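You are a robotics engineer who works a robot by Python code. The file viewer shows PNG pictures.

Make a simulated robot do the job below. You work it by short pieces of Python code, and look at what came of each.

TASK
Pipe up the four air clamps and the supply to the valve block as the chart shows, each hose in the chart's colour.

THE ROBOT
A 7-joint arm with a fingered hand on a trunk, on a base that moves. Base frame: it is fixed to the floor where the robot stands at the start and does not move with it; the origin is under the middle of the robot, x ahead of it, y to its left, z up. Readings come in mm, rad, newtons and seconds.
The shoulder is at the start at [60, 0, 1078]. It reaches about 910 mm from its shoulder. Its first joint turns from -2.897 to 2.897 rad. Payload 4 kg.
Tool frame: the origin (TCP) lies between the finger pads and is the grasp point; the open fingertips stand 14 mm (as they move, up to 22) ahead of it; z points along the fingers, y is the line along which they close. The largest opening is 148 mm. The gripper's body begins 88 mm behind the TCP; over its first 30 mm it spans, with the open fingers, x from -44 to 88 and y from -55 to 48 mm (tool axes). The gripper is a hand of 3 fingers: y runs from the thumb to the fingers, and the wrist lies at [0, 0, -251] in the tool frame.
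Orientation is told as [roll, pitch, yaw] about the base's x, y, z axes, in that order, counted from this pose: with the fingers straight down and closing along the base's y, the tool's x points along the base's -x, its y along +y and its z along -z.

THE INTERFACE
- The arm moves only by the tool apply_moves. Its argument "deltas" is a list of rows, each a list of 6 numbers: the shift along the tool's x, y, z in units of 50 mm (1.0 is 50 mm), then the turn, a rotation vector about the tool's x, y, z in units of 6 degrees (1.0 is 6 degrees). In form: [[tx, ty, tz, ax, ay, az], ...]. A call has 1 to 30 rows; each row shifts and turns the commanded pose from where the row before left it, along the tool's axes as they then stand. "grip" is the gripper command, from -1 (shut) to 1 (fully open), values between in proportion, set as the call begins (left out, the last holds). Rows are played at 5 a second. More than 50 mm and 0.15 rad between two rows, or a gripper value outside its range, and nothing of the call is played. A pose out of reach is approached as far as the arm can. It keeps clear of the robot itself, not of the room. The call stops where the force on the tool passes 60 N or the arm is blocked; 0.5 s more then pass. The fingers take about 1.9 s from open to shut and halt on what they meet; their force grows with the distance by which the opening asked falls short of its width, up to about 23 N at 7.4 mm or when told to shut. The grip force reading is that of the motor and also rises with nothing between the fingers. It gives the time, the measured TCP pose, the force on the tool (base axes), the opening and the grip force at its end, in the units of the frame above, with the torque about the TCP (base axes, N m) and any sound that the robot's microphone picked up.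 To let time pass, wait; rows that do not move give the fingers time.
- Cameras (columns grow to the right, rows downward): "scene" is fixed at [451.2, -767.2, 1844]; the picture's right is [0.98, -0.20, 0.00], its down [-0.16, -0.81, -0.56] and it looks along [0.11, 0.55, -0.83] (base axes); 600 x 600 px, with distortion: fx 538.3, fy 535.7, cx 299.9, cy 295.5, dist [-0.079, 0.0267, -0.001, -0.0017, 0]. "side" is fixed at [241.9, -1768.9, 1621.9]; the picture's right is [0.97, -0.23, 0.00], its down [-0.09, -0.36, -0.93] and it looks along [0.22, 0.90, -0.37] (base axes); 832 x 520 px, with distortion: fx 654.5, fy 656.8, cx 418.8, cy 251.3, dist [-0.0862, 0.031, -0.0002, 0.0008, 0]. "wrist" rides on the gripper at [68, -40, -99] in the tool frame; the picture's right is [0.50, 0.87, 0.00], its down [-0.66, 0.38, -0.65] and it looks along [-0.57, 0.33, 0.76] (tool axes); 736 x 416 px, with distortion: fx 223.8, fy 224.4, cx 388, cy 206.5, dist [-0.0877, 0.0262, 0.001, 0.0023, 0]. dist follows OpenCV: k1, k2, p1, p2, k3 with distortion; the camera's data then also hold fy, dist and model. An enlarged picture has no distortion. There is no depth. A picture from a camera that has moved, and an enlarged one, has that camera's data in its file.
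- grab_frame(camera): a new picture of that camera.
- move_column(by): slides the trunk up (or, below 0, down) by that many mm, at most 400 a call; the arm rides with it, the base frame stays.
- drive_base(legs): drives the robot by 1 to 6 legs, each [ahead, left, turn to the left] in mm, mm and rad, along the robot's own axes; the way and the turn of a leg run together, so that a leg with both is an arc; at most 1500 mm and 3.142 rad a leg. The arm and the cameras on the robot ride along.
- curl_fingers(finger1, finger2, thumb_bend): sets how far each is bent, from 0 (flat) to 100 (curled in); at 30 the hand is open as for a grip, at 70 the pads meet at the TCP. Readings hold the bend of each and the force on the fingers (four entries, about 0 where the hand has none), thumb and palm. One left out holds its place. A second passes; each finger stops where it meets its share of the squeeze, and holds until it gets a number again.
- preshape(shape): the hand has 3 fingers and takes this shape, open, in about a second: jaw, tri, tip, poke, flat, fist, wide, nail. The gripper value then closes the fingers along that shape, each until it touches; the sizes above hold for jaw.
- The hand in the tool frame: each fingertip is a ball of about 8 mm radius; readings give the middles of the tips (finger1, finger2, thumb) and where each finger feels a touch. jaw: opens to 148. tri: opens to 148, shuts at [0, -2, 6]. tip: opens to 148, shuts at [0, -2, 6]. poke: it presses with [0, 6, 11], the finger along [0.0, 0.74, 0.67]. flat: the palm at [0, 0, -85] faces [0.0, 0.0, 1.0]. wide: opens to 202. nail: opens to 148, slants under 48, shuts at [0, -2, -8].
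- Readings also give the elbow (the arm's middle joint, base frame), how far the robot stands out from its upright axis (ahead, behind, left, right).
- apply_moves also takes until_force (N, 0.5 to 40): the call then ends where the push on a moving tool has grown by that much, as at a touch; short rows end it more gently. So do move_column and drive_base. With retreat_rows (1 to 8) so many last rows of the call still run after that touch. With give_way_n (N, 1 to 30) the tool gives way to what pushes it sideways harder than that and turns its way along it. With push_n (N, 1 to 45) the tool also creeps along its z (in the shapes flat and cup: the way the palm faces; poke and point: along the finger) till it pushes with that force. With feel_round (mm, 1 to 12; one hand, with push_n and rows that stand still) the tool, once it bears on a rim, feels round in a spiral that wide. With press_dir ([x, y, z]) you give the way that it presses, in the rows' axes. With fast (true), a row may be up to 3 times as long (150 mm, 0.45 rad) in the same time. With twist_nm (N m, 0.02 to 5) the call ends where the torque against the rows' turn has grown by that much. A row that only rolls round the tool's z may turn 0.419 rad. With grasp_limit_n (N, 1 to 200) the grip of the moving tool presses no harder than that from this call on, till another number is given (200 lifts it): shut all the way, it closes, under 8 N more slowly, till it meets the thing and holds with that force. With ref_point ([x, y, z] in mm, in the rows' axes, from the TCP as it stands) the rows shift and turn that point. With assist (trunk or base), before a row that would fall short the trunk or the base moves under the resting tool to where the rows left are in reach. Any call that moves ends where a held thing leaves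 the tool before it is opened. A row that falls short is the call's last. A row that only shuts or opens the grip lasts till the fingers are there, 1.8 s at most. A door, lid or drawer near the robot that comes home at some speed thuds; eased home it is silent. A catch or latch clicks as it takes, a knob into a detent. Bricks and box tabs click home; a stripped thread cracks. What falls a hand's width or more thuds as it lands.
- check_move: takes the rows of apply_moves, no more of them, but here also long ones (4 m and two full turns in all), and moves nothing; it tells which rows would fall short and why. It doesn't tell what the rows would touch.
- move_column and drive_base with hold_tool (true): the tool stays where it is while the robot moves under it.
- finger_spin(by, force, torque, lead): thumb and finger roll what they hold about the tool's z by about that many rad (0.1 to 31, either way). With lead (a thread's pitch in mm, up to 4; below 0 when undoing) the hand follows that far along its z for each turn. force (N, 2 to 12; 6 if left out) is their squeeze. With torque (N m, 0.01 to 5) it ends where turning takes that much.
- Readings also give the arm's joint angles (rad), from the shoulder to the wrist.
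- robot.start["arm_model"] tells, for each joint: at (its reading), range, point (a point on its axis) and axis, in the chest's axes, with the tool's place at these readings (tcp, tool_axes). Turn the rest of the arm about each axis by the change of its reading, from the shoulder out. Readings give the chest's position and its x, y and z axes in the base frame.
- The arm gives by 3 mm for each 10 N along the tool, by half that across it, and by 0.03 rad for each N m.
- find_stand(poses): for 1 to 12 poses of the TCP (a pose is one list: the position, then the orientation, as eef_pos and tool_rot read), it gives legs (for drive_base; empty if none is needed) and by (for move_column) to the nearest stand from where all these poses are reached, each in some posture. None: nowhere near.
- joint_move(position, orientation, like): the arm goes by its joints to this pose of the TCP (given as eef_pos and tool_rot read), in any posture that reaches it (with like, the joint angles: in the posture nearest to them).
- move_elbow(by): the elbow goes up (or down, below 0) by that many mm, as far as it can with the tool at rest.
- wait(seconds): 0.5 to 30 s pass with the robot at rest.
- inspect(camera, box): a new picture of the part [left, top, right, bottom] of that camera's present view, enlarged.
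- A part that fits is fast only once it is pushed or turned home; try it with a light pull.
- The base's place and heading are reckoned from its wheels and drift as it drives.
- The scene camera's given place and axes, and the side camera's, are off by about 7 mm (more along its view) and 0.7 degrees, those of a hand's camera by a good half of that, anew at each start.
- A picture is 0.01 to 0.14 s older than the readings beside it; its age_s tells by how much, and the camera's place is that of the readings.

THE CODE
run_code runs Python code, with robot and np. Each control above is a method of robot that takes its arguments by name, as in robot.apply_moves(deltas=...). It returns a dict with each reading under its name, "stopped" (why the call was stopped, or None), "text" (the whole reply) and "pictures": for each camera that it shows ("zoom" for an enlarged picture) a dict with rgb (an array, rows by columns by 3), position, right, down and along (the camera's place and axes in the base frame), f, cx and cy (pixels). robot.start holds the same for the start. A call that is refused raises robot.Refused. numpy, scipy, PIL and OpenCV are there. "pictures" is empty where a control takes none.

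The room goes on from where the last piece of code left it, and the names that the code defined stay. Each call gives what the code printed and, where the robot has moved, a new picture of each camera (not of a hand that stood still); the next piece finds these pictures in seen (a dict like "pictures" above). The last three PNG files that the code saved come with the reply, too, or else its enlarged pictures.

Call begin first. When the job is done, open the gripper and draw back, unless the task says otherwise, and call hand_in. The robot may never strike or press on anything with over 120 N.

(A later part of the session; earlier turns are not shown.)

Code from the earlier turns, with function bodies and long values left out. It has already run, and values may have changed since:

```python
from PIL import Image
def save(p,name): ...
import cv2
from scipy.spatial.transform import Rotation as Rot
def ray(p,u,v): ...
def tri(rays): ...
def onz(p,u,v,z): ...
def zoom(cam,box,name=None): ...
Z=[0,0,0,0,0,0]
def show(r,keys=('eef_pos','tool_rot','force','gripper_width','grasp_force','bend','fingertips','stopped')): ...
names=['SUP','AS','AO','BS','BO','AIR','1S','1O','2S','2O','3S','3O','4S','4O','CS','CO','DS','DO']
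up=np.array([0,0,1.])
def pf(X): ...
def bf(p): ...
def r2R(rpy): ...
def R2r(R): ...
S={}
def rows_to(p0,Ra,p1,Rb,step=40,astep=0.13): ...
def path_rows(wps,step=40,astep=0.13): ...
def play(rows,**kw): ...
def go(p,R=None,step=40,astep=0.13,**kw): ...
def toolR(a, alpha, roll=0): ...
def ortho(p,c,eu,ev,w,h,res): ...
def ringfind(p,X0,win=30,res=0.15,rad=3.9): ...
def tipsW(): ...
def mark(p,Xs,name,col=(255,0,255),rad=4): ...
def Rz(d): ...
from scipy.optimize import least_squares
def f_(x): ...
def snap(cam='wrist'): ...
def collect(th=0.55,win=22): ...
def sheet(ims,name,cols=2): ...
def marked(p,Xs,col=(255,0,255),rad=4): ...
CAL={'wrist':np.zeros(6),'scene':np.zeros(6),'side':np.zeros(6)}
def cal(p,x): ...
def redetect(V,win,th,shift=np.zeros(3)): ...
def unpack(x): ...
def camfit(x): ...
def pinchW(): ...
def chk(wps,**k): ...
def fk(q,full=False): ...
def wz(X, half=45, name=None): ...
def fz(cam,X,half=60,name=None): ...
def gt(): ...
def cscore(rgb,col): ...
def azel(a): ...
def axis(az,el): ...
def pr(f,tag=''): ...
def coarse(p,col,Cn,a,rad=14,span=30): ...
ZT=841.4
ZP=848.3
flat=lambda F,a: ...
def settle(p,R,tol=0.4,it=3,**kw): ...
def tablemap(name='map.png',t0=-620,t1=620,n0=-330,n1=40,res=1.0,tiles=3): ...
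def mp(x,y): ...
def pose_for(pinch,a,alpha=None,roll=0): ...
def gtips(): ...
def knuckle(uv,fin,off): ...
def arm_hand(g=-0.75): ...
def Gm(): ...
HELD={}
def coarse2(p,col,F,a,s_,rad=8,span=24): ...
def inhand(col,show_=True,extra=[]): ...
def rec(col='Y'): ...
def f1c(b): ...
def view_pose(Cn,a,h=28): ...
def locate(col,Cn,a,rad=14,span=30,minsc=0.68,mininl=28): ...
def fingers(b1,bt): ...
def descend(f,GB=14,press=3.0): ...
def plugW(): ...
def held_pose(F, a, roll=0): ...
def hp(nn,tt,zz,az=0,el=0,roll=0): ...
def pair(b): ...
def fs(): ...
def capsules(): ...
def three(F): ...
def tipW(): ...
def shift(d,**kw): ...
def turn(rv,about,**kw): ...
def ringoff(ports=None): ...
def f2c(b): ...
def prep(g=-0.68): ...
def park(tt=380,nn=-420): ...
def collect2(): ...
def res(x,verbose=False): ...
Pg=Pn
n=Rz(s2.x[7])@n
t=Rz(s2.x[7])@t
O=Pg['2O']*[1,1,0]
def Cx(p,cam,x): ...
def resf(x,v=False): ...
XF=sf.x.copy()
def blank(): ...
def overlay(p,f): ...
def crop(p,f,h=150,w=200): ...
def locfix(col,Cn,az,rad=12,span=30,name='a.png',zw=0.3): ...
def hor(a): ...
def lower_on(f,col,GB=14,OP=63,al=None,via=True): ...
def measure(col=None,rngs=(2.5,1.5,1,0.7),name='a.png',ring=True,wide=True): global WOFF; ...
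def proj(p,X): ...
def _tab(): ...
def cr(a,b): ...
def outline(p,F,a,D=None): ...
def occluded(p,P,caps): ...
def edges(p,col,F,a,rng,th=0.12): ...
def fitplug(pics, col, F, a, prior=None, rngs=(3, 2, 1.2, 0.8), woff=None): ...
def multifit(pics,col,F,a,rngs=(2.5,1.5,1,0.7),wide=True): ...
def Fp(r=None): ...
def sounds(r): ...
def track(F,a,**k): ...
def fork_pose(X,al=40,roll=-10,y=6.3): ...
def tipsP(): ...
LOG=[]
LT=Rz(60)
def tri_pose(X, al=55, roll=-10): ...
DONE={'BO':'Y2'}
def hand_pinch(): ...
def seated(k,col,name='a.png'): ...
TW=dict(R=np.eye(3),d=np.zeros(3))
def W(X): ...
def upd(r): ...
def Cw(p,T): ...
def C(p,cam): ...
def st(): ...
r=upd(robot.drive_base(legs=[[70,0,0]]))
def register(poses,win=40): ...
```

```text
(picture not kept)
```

```python
fB=locfix('B',mp(232,161),90,name=None);fR=locfix('R',mp(232,145),85,name=None)
def travel(goal,zmin=960,step=40):
    # up, across, down
    p1,R1=goal;z=max(zmin,p1[2]);p0=S['p'];wps=[]
    if p0[2]<z-3: wps.append((p0*[1,1,0]+up*z-n*max(0,min(25,(p0-O)@n+80)),None))
    wps.append((p1*[1,1,0]+up*z-n*max(0,min(25,(p1-O)@n+80)),R1));wps.append((p1,R1))
    rows=path_rows(wps,step=step,astep=0.12)
    tx=robot.check_move(deltas=path_rows(wps,step=150,astep=0.4))['text']
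    if 'every row' not in tx: raise RuntimeError(tx)
    r=play(rows)
    if r['stopped']: raise RuntimeError(r['stopped'])
def tip_pose(X,a,al=35):
    G=toolR(a,al);return X-G@(0.5*(gtips()[0]+gtips()[1])),G
def sweep(p0,p1,az=0,al=35,h0=0):
    a=axis(np.radians(az),0);pair(70);X0=bf([*p0,ZT+10.2]);X1=bf([*p1,ZT+10.2]);d=(X1-X0)/np.linalg.norm(X1-X0)
    travel(tip_pose(X0+up*25,a,al));settle(*tip_pose(X0+up*16,a,al),tol=0.8,it=2)
    r=upd(robot.apply_moves(deltas=path_rows([tip_pose(X0-up*3,a,al)],step=1.5),until_force=2));zt=tipsW()[:2,2].mean();print('touch at',round(zt,1),Fp().round(1))
    if zt<ZT+11: X1[2]=zt+0.9;wps=[(S['p']+up*0.9,None),tip_pose(X1,a,al)]
    else: wps=[tip_pose(X0+d*10+up*max(0,(zt-X0[2])*0.25),a,al),tip_pose(X0+d*14,a,al),tip_pose(X1,a,al)]
    r=upd(robot.apply_moves(deltas=path_rows(wps,step=max(4,np.linalg.norm(X1-X0)/24)),until_force=8));print('swept to',tipsP().round(1),Fp().round(1),r['stopped'] or '')
    shift(up*35-d*2,step=15)
cB=pf(fB['F']-13*fB['a']);cR=pf(fR['F']-13*fR['a']);print(cB,cR)
sweep(((cB[0]+cR[0])/2-1,cB[1]),(cB[0]-32,cB[1]+3));st()
pair(62);park();tablemap();
```

```text
fix 0.71 F [-121.6  396.8  847.5] az/el [89.6  0.4] [60, 50] 101 0.08
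fix 0.67 F [-104.1  395.7  847.5] az/el [80.8 -0.2] [61, 33] 72 0.1
[-121.69067576  383.82007382  847.44281313] [-106.13338232  382.82035189  847.49520888]
touch at 860.0 [ 0.9 -0.4  2. ]
swept to [-122.8  385.9  858.2] [4.  0.3 7.5] stopped in row 4: the force on the tool changed by as much as was asked; the commanded pose now lies on the row's line, as far along as the tool got
STOPPED stopped in row 3: the held thing left the tool; the commanded pose is now the measured one
pf [-125.7  383.3  873.2] F [-0.1  0.9  0.2] q [-0.73  0.36  0.29  1.44 -0.69  1.07  1.22] elb [-448.  110. 1112.] bend [70.0, 69.0, 100.0] t 499.1 stopped in row 3: the held thing left the tool; the commanded pose is now the measured one
at 503 s; pictures: scene, wrist, side, map.png
```

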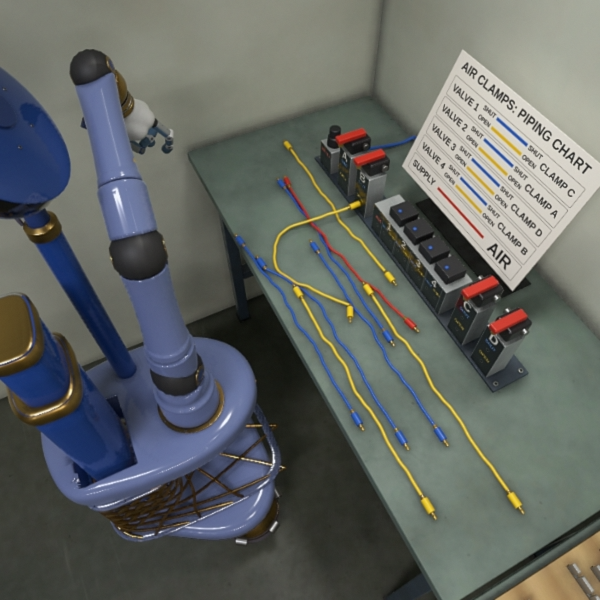

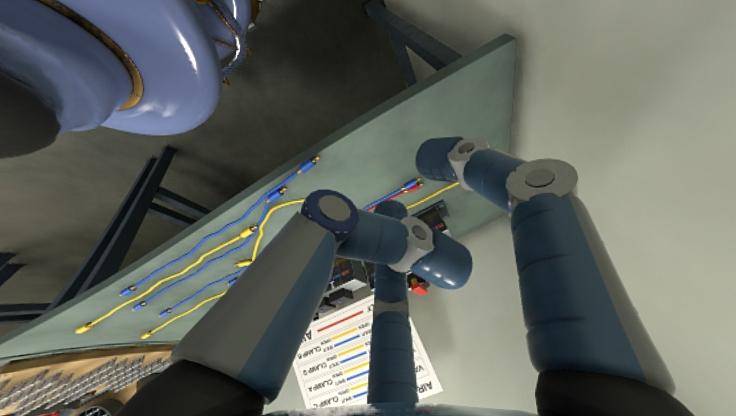

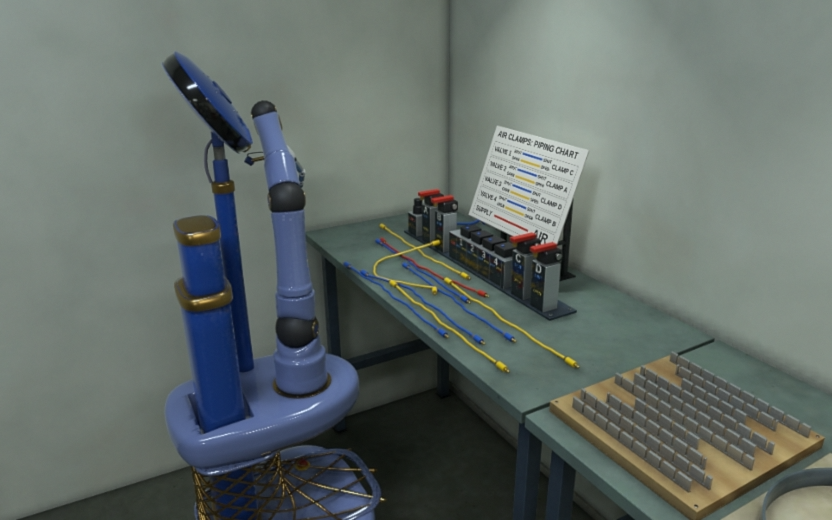

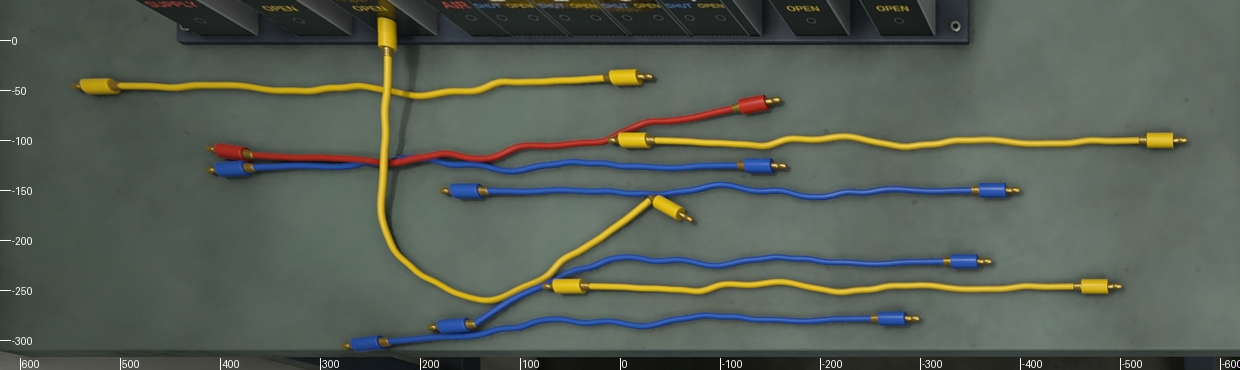

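```python
S['holding']=False
def play(rows,**kw):
    i=0
    while i<len(rows):
        p,R=S['p'],S['R'];r=upd(robot.apply_moves(deltas=rows[i:i+30],**kw))
        if r['stopped'] and 'held thing left' in r['stopped'] and not S['holding']:
            for q in rows[i:i+30]: p=p+R@np.array(q[:3])*50;R=R@Rot.from_rotvec(np.radians(np.array(q[3:])*6)).as_matrix()
            r=upd(robot.apply_moves(deltas=path_rows([(p,R)],step=15)[:30],**kw))
        if r['stopped']: print('STOPPED',r['stopped'][:90]);break
        i+=30
    return r
def sweep(p0,p1,az=0,al=35,lift=0.9):
    a=axis(np.radians(az),0);pair(70);X0=bf([*p0,ZT+10.2]);X1=bf([*p1,ZT+10.2]);d=(X1-X0)/np.linalg.norm(X1-X0)
    travel(tip_pose(X0+up*25,a,al));settle(*tip_pose(X0+up*16,a,al),tol=0.8,it=2)
    r=upd(robot.apply_moves(deltas=path_rows([tip_pose(X0-up*3,a,al)],step=1.5),until_force=2));zt=tipsW()[:2,2].mean();print('touch at',round(zt,1),Fp().round(1))
    wps=[(S['p']+up*lift,None),(S['p']+up*lift+X1-X0,None)]
    r=upd(robot.apply_moves(deltas=path_rows(wps,step=max(4,np.linalg.norm(X1-X0)/24)),until_force=8));print('swept to',tipsP().round(1),Fp().round(1),r['stopped'] or '')
    shift(up*35-d*2,step=15)
fB=locfix('B',mp(232,169),90,name=None);fR=locfix('R',mp(232,151),88,name=None)
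cB=pf(fB['F']-13*fB['a']);cR=pf(fR['F']-13*fR['a']);print(cB,cR)
sweep(((cB[0]+cR[0])/2-0.5,cB[1]),(cB[0]-30,cB[1]),lift=0.3);st()
def park(tt=380,nn=-390):
    play(path_rows([(S['p']*[1,1,0]+up*max(S['p'][2],960),None),pose_for(bf([nn,tt,1080]),axis(0.8,0),20)]))
pair(62);park();tablemap();
```

```text
fix 0.70 F [-130.5  396.4  847.4] az/el [94.   0.3] [63, 55] 107 0.09
fix 0.70 F [-111.2  396.7  847.4] az/el [81.4  0.3] [60, 29] 72 0.09
[-129.59022805  383.42430042  847.36425683] [-113.13995377  383.86976379  847.3021992 ]
touch at 859.6 [ 1.1 -0.6  1. ]
swept to [-160.2  386.2  860.6] [ 0.1 -0.7  0.5] 
pf [-167.5  385.9  896.4] F [-0.2 -0.9 -0.3] q [-0.79  0.28  0.3   1.48 -0.67  1.14  1.25] elb [-471.  102. 1121.] bend [70.0, 70.0, 100.0] t 515.5
at 519 s; pictures: scene, wrist, side, map.png
```

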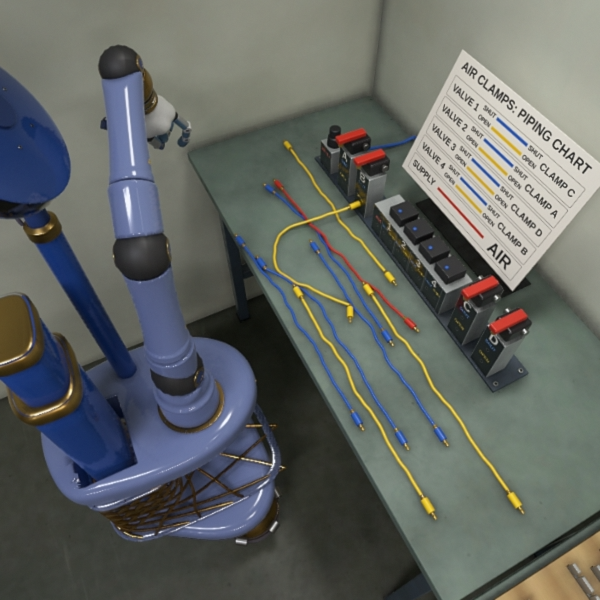

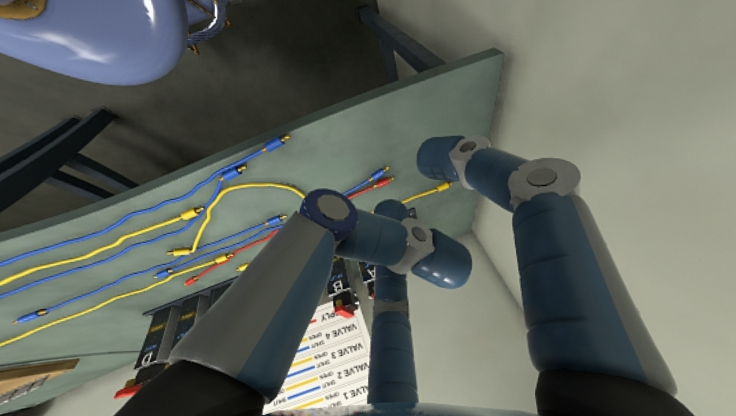

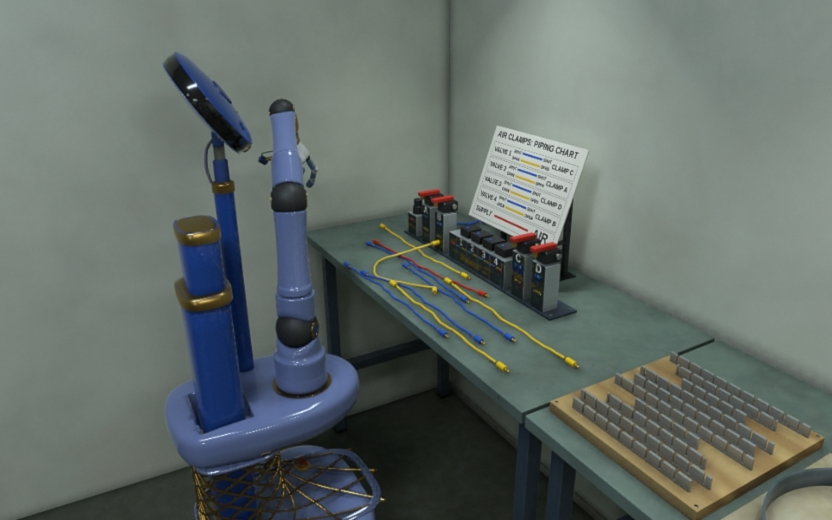

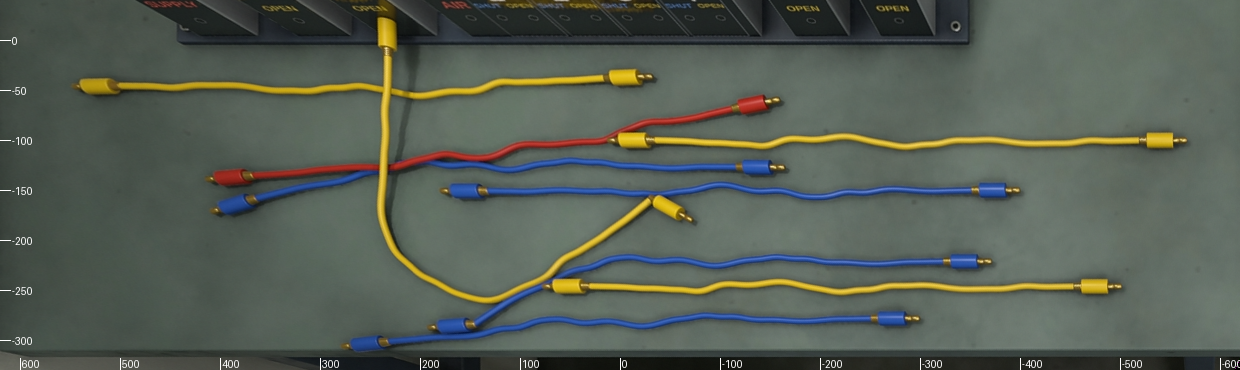

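```python
import inspect as _i
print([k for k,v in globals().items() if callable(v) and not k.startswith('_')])
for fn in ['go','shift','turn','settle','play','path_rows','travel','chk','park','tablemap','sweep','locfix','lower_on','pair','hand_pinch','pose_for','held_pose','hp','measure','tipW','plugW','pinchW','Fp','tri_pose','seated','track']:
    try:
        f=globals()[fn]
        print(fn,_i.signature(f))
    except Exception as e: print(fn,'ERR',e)
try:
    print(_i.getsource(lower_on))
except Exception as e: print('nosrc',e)
print(S.keys()); print(HELD)
tablemap()
```

```text
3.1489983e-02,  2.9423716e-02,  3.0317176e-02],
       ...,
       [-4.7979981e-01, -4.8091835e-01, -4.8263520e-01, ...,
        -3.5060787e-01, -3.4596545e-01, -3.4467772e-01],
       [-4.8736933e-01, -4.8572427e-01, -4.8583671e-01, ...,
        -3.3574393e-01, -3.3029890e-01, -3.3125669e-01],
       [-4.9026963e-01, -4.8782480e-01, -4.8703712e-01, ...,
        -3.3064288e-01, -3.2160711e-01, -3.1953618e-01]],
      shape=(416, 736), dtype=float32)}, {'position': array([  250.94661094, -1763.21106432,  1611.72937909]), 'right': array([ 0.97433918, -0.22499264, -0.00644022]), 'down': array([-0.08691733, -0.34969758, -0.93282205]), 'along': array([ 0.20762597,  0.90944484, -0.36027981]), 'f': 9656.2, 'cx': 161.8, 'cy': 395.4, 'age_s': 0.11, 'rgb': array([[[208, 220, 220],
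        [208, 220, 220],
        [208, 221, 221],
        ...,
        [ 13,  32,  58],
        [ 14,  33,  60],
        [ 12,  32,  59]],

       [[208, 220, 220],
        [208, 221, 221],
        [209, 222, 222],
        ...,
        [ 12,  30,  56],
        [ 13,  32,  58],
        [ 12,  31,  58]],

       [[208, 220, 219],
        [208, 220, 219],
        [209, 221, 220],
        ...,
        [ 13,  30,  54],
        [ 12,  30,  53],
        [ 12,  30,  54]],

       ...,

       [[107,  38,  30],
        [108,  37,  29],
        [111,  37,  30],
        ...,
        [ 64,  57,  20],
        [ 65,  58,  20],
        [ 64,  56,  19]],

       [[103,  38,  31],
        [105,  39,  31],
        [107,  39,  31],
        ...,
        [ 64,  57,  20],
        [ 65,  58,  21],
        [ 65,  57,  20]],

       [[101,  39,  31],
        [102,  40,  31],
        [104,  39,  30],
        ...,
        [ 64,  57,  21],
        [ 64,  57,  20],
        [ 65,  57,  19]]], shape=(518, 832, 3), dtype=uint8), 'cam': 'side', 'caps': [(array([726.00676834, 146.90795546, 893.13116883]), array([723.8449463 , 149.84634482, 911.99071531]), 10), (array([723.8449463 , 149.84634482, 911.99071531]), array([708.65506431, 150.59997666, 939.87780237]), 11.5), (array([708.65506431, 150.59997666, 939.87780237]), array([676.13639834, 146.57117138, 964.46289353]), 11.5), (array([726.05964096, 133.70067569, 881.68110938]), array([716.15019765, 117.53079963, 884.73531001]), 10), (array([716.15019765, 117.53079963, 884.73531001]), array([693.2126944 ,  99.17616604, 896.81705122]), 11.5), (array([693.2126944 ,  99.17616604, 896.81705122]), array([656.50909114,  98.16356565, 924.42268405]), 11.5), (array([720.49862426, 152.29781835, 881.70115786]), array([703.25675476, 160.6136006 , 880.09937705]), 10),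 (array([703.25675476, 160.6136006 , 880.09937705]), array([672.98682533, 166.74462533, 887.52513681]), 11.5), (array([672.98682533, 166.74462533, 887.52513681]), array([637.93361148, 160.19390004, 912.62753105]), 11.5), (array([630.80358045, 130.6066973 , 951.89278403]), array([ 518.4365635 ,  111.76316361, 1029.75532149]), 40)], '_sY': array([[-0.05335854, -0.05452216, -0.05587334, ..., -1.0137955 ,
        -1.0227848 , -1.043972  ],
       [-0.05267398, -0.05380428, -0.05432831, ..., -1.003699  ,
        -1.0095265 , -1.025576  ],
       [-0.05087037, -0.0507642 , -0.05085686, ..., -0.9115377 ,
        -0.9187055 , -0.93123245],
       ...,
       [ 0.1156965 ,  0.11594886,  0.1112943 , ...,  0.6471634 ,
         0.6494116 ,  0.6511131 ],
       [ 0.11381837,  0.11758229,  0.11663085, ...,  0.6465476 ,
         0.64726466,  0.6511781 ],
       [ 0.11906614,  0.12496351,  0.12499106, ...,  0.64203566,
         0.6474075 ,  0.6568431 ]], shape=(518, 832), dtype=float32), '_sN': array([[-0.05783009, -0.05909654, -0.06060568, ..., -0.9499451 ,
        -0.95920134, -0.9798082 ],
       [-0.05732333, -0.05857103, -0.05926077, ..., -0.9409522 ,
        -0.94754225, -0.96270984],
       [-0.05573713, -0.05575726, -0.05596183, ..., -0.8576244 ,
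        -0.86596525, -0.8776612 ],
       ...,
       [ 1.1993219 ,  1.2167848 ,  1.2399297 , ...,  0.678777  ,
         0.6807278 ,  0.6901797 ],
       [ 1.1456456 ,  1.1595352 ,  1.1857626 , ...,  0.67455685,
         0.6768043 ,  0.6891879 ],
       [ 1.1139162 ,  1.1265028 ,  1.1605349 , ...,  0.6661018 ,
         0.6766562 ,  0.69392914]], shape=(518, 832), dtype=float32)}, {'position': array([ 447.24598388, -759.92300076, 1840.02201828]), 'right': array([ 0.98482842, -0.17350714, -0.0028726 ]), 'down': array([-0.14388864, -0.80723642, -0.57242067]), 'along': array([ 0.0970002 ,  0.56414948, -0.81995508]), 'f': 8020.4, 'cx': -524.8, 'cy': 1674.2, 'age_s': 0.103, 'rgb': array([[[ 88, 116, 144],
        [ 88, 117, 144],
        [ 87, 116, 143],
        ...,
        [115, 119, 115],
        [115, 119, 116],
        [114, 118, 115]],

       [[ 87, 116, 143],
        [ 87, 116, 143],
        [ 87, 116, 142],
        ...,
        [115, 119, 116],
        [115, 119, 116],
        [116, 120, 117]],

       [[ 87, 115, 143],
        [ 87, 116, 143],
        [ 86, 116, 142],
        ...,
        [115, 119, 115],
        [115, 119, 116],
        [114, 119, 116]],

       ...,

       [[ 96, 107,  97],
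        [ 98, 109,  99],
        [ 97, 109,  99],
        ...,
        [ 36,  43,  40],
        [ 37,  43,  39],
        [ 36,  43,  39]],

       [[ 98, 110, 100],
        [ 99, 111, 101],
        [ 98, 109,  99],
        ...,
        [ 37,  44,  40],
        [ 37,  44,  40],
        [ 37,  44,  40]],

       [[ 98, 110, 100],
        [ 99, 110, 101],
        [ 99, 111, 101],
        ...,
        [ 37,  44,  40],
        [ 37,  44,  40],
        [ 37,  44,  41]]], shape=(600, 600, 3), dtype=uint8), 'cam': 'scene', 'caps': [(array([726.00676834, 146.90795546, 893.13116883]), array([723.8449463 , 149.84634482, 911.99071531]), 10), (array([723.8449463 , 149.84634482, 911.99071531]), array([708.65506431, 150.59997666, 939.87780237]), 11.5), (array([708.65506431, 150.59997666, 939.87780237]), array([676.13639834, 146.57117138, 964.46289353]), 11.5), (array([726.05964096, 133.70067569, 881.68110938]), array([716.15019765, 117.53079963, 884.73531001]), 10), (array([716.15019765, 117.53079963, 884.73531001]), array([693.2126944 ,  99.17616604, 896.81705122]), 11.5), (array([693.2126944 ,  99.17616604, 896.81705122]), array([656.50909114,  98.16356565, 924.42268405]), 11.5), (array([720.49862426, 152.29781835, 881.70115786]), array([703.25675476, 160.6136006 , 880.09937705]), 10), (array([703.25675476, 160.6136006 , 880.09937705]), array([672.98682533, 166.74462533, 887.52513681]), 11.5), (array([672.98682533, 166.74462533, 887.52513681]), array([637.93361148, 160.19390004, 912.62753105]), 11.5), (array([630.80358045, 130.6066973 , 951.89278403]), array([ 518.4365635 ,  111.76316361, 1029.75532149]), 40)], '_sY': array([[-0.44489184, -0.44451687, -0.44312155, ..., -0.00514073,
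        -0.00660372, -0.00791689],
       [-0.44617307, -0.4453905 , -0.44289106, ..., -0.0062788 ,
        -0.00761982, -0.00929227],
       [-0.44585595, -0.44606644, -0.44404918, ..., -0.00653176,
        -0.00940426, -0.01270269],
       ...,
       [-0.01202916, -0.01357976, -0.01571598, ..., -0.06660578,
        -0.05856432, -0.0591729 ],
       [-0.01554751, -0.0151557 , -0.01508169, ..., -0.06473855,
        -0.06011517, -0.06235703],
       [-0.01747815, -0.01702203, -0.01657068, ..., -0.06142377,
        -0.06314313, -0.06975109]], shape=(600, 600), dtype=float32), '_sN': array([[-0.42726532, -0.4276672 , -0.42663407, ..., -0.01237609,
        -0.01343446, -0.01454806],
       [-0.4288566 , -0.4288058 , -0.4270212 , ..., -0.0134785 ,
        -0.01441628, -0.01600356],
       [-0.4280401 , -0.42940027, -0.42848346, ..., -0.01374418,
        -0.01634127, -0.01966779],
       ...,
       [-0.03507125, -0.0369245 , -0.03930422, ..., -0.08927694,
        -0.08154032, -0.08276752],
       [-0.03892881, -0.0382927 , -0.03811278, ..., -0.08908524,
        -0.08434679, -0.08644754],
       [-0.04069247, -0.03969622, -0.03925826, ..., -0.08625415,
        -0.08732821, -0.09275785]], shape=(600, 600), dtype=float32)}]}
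at 519 s; pictures: map.png
```

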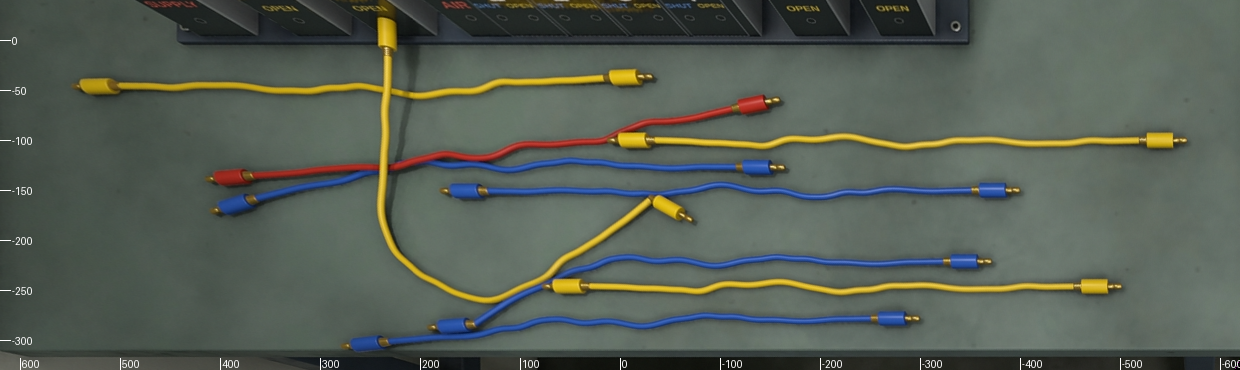

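```python
for k in ('z','f','pics','score'): HELD.pop(k,None)
print('LT',LT.round(2).tolist())
f=locfix('R',mp(230,177),90)
a=hor(f['a']);g=f['F']-19*a;g[2]=ZP+2.5
chk([pose_for(g+up*110,a),pose_for(g,a),pose_for(g+up*10+160*t+35*n,a)])
st()
```

```text
LT [[0.5, -0.87, 0.0], [0.87, 0.5, 0.0], [0.0, 0.0, 1.0]]
fix 0.71 F [-139.1  397.   847.4] az/el [94.8 -0. ] [63, 55] 111 0.1
every row is in reach
fingertips at the last pose, as now bent (base frame): [[539.0, 441.0, 862.0], [575.0, 455.0, 862.0], [562.0, 438.0, 908.0]]
pf [-392.1  373.5 1086.1] F [ 0.4  0.9 -0.3] q [-0.81  0.05  0.5   1.06 -0.18  1.72  0.42] elb [-533.   53. 1144.] bend [62.0, 62.0, 100.0] t 519.0
at 519 s; pictures: scene, wrist, side, a.png
```

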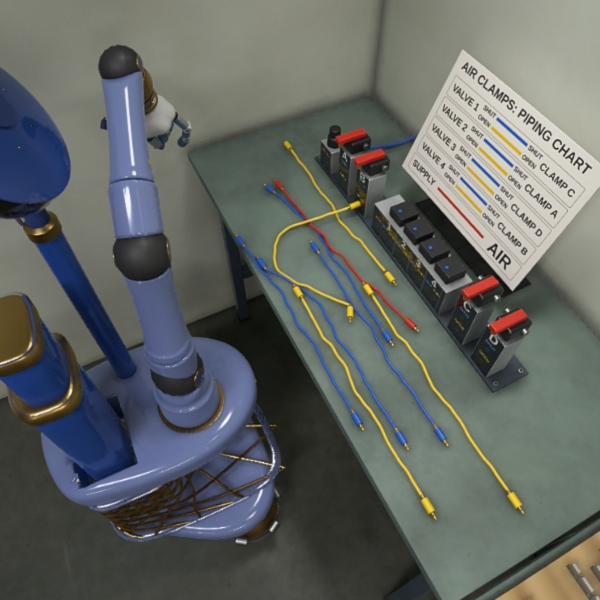

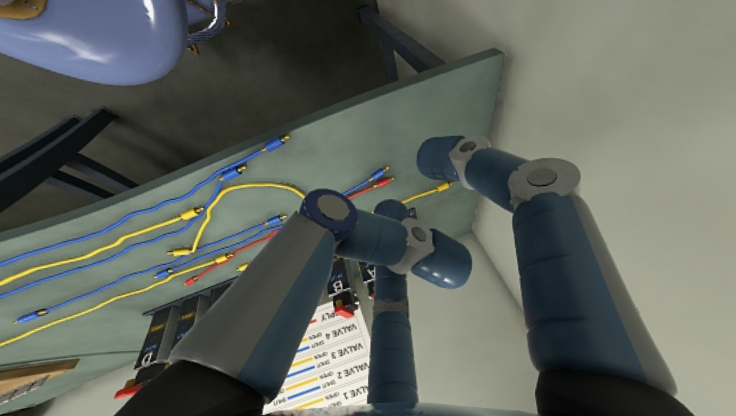

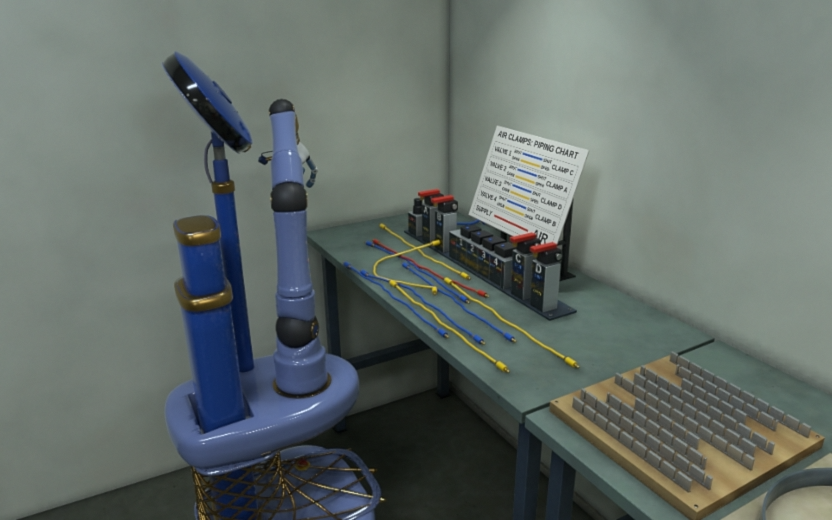

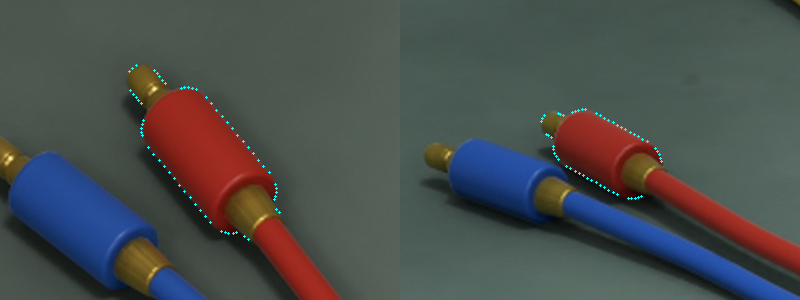

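```python
def down_on(f,col,GB=19,off=0,OP=63,al=None,roll=0,refit=True):
    a=hor(f['a']);g=f['F']-GB*f['a'];g[2]=ZP+2.5
    pair(OP);travel(pose_for(g-8*a+up*24,a,al,roll),step=35)
    upd(robot.wait(seconds=0.5));f2=f
    if refit:
        z=wz(f['F']-10*a,32);z['caps']=capsules();zc=(f['F']-13*f['a'])[2];el=f['a'][2]
        f2=fitplug([z],col,f['F'],f['a'],prior=lambda F,a_:[((F-13*a_)[2]-zc)*1.0,(a_[2]-el)*30],rngs=(4,2.5,1.5,0.8));pr(f2,'wrist');S['ov']=crop(z,f2)
        if f2['inl']<25 or np.linalg.norm(f2['F']-f['F'])>7: Image.fromarray(S['ov']).save('a.png');raise RuntimeError('poor wrist fit')
    F=0.5*(f['F']+f2['F']);a=hor(f['a']+f2['a']);g=F-GB*a;g[2]=ZP+2.5;s_=np.cross(up,a)
    go(*pose_for(g+off*s_+up*11,a,al,roll),step=10);settle(*pose_for(g+off*s_+up*(3 if not off else 8),a,al,roll),tol=0.7,it=2)
    r=upd(robot.apply_moves(deltas=path_rows([(S['p']-up*(12 if not off else 17),None)],step=1.0),until_force=2.0));upd(robot.wait(seconds=0.5))
    print('down',pf(tipsW()[:2]).round(1).tolist(),Fp().round(1),(r['stopped'] or 'NO TOUCH')[:20])
    shift(up*1.0)
    if off: shift(-off*s_,step=3)
    HELD.update(F=Gm().T@(F-S['p']),a=Gm().T@f2['a'],col=col)
    return F,a
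def close_on(b=68.5):
    for i in range(3):
        r=pair(b);bd=r['bend'][:2];print('bend',bd,'ff',r['finger forces'][:2],'tips',pf(tipsW()[:2]).round(1).tolist(),'F',Fp().round(1))
        if min(bd)>65.3: break
        pair(63);shift(up*0.6)
    S['holding']=min(r['finger forces'][:2])>4;fs();return S['holding']
F,a=down_on(f,'R',off=-5);fs()
sheet([S['ov'],cv2.resize(wz(F-12*a,45)['rgb'],(530,300)),cv2.resize(fz('side',F-12*a,50)['rgb'],(480,300))],'a.png',3)
```

```text
wrist F [-138.4  397.   847.7] az/el [95.   0.5] [57] 57 0.05
down [[-150.8, 381.6, 850.6], [-114.1, 385.9, 850.9]] [0.1 0.4 1.6] stopped in row 14: t
G tips [[18.8, 11.4, 6.1], [-18.0, 11.3, 6.2], [0.6, 28.2, -38.7]] ff [0.1, 0.0] 0.1 touch None
at 531 s; pictures: scene, wrist, side, a.png
```

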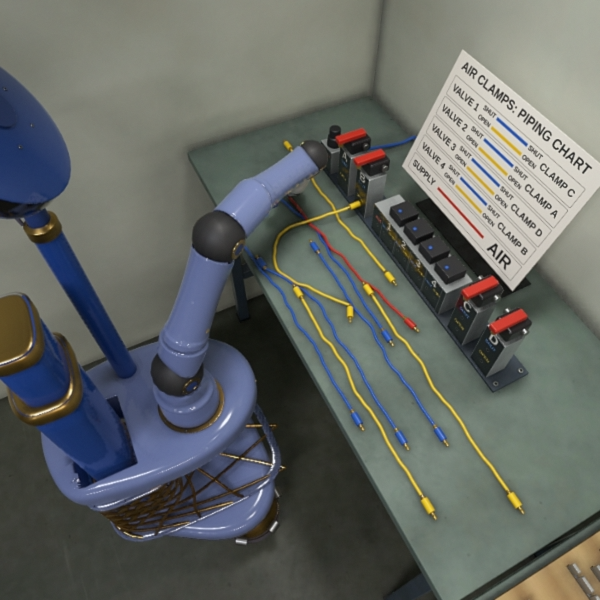

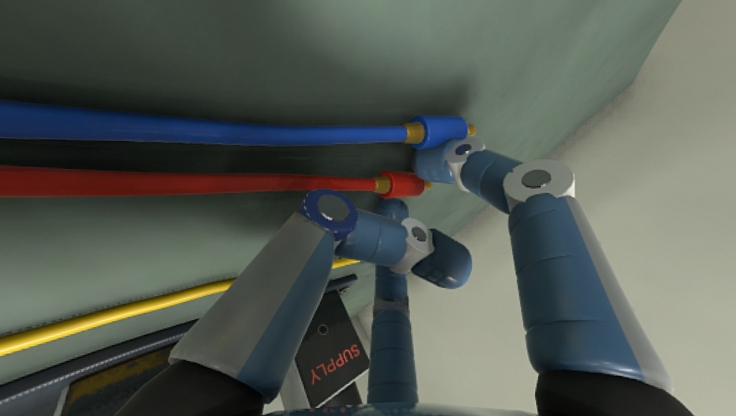

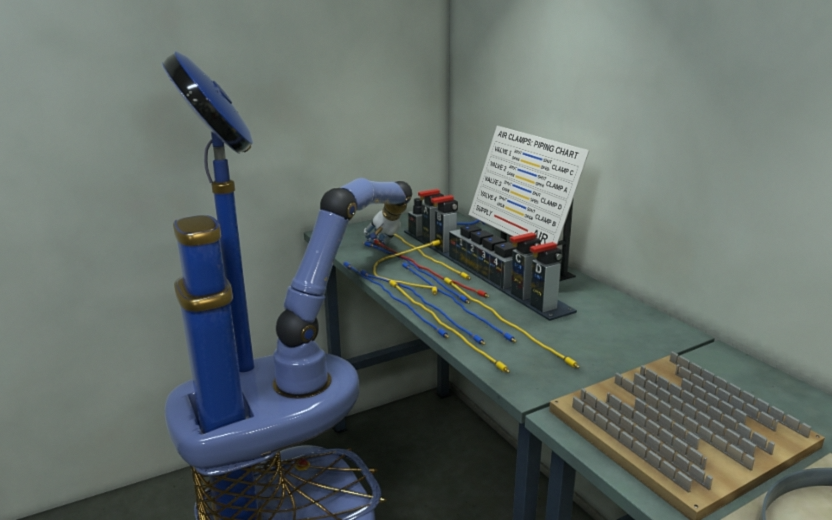

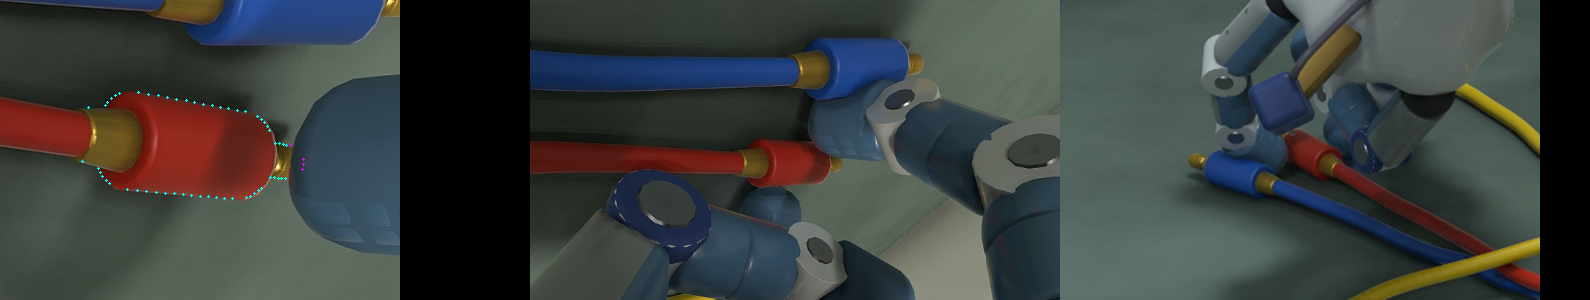

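```python
if close_on():
    shift(up*8,step=4);fs()
    f=measure(ring=False)
```

```text
bend [66.0, 68.0] ff [11.1, 7.5] tips [[-150.0, 381.8, 849.6], [-125.6, 381.0, 850.2]] F [-0.4  0.7  5.4]
G tips [[13.5, 6.4, 8.0], [-10.7, 4.4, 5.8], [0.6, 28.2, -38.7]] ff [11.1, 7.5] 0.0 touch [[10.4, 4.6, 12.1], [-6.0, 4.4, 9.1], None]
G tips [[13.1, 6.0, 7.6], [-10.8, 9.0, 5.6], [0.3, 28.1, -40.5]] ff [7.4, 7.4] 0.0 touch [[7.5, 6.2, 7.7], [-4.7, 8.2, 6.9], None]
held F [-141.5  394.5  853.2] az/el [1.016e+02 1.000e-01] [35, 32, 0] 63 0.08
   tip [-144.3  408.2  853.2] yaw/alpha [ 6.7 35. ] pinch behind 13.4 side -0.5 above 3.5 woff [0. 0. 0.]
at 533 s; pictures: scene, wrist, side, a.png
```

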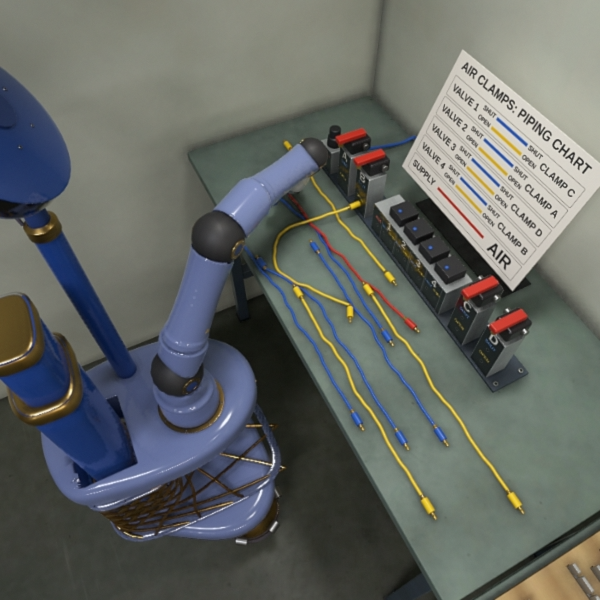

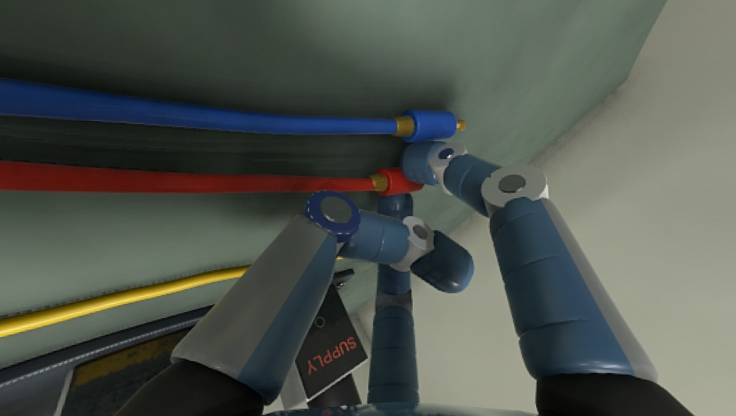

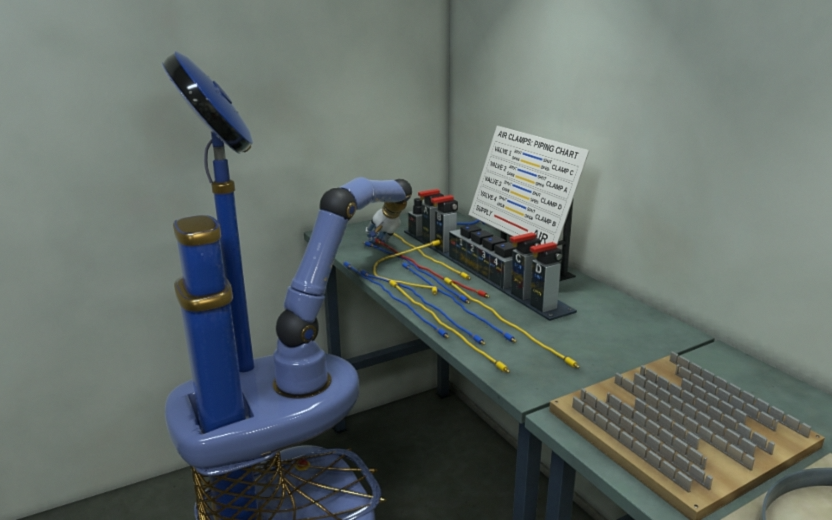

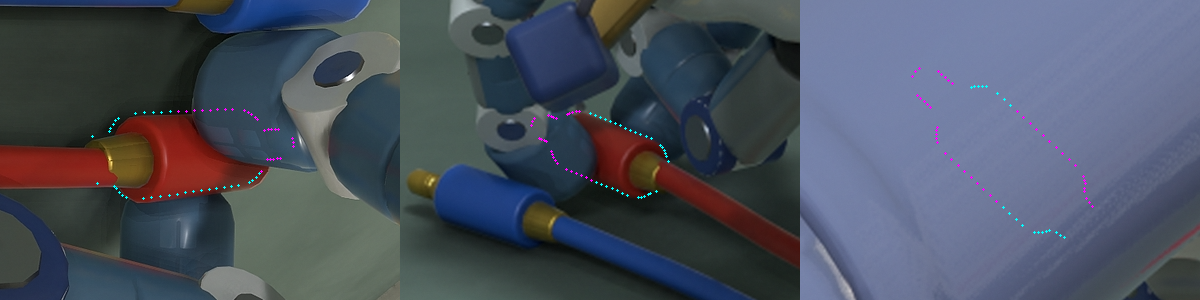

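```python
def held_ok():
    return min(S['r']['finger forces'][:2])>3.5 and max(S['r']['bend'][:2])<68.6
def put_down():
    F,a=plugW();dz=(F-13*a)[2]-ZP
    if dz>6: shift(-up*(dz-5),step=5)
    r=upd(robot.apply_moves(deltas=path_rows([(S['p']-up*9,None)],step=1.5),until_force=1.5))
    S['holding']=False;pair(63.5);shift(up*30,step=10)
r=play(path_rows([(S['p']+80*t+5*n,None)],step=8),until_force=6);print(Fp().round(1),S['r']['bend']);fs()
r=play(path_rows([(S['p']+80*t+15*n,None)],step=8),until_force=6);print(Fp().round(1),S['r']['bend']);fs()
put_down();park();tablemap()
```

```text
[-0.8  0.1  0.2] [66.0, 67.0, 100.0]
G tips [[13.1, 6.0, 7.6], [-10.6, 9.1, 6.1], [0.3, 28.1, -40.5]] ff [7.2, 7.3] 0.0 touch [[8.4, 6.0, 8.6], [-5.5, 8.3, 7.1], None]
[-0.2  0.9 -0.4] [66.0, 67.0, 100.0]
G tips [[13.1, 6.0, 7.6], [-9.9, 9.5, 6.7], [0.3, 28.1, -40.5]] ff [7.1, 7.2] 0.1 touch [[7.6, 5.6, 8.5], [-5.4, 8.0, 6.7], None]
at 545 s; pictures: scene, wrist, side, map.png
```

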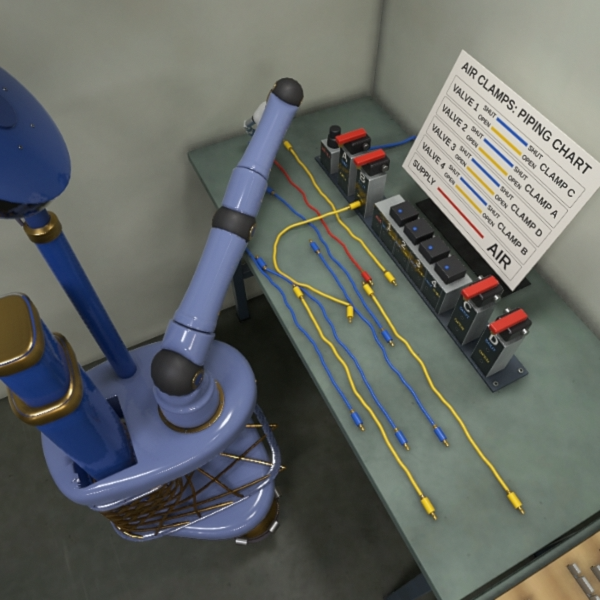

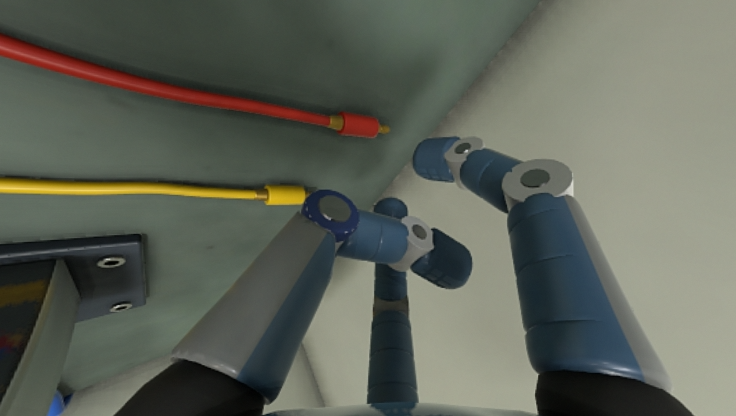

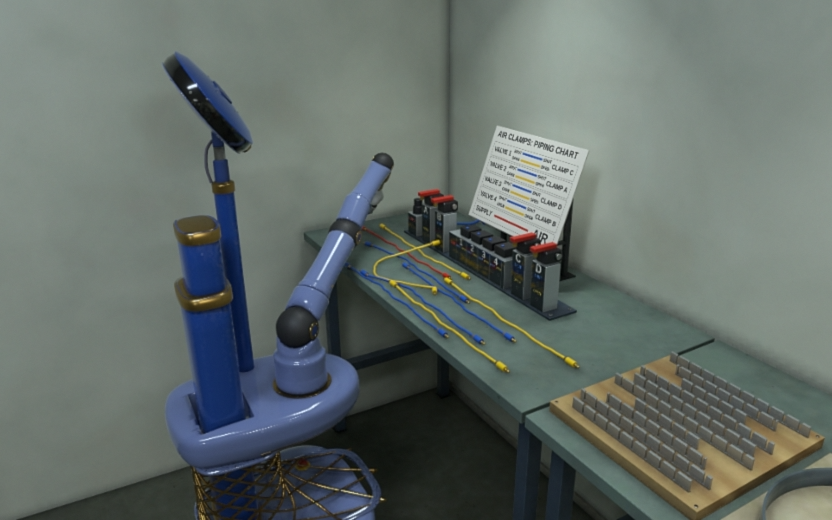

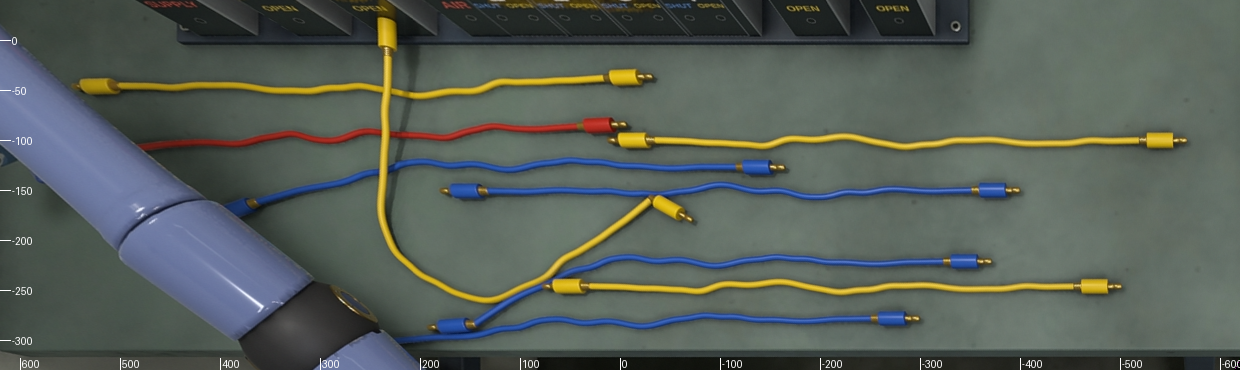

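```python
st();print(S['r']['text'][:900])
```

```text
pf [-116.9  530.9  905.2] F [1.3 0.4 0. ] q [-0.7   0.98  0.14  0.25  0.35  1.53 -0.86] elb [-326.  199.  966.] bend [63.0, 63.0, 100.0] t 544.9 
time: 544.9
eef_pos: [549.4, 431.5, 905.0]
tool_rot: [0.611, -0.002, 0.373]
force: [1.1, 0.7, 0.0]
moment: [0.0, 0.02, 0.02]
gripper_width: 36.4
grasp_force: 0.2
shape: fingers
bend: [63.0, 63.0, 100.0]
finger forces: [0.0, 0.1, 0.0, 0.0, 0.0, 0.0]
fingertips: [[18.3, 10.2, 6.4], [-17.6, 11.0, 6.1], [0.5, 28.3, -38.2]]
joint angles: [-0.705, 0.977, 0.145, 0.25, 0.353, 1.527, -0.862]
elbow: [442.3, 54.1, 965.3]
out of reach, approached as far as the arm can: row 1 (row 1: the arm is stretched; short by 16.0 mm and 0.0 rad)
joints allow a turn about the tool's z of: [3.84, -2.094]
trunk travel left (down, up): [-243.0, 347.0]
robot x, y, heading: [219.1, -215.3, 0.263]
stands out: [558.0, 331.0, 564.0, 318.0]
chest position: [219.1, -213.1, 808.2]
chest axes: [[0.9651, 0.2618, -0.0001], [-0.2618, 0.9651, -0.0004], [0.0, 0.0004, 1.0]]
at 545 s; pictures: none, as the robot has not moved
```

```python
def play(rows,**kw):
    i=0
    while i<len(rows):
        p,R=S['p'],S['R'];r=upd(robot.apply_moves(deltas=rows[i:i+30],**kw))
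        if r['stopped'] and 'held thing left' in r['stopped'] and not S['holding']:
            for q in rows[i:i+30]: p=p+R@np.array(q[:3])*50;R=R@Rot.from_rotvec(np.radians(np.array(q[3:])*6)).as_matrix()
            r=upd(robot.apply_moves(deltas=path_rows([(p,R)],step=15)[:30],**kw))
        sh=[l for l in r['text'].split('\n') if 'out of reach' in l]
        if sh and not r['stopped']: r['stopped']='SHORT '+sh[0][45:]
        if r['stopped']: print('STOPPED',r['stopped'][:120]);break
        i+=30
    return r
go(S['p']+up*50-t*80-n*50);park()
f=locfix('R',mp(597,125),-88)
a=hor(f['a']);g=f['F']-19*a;g[2]=ZP+2.5
chk([pose_for(g+up*110,a),pose_for(g,a),pose_for(g+up*30,a),pose_for(bf([-120,60,880]),axis(-0.6,0)),pose_for(bf([-40,120,884]),n)])
```

```text
fix 0.77 F [-85.7   5.5 847.5] az/el [-87.8   0.2] [67, 42] 101 0.11
every row is in reach
fingertips at the last pose, as now bent (base frame): [[737.0, 76.0, 883.0], [747.0, 41.0, 883.0], [732.0, 56.0, 929.0]]
at 548 s; pictures: scene, wrist, side, a.png
```

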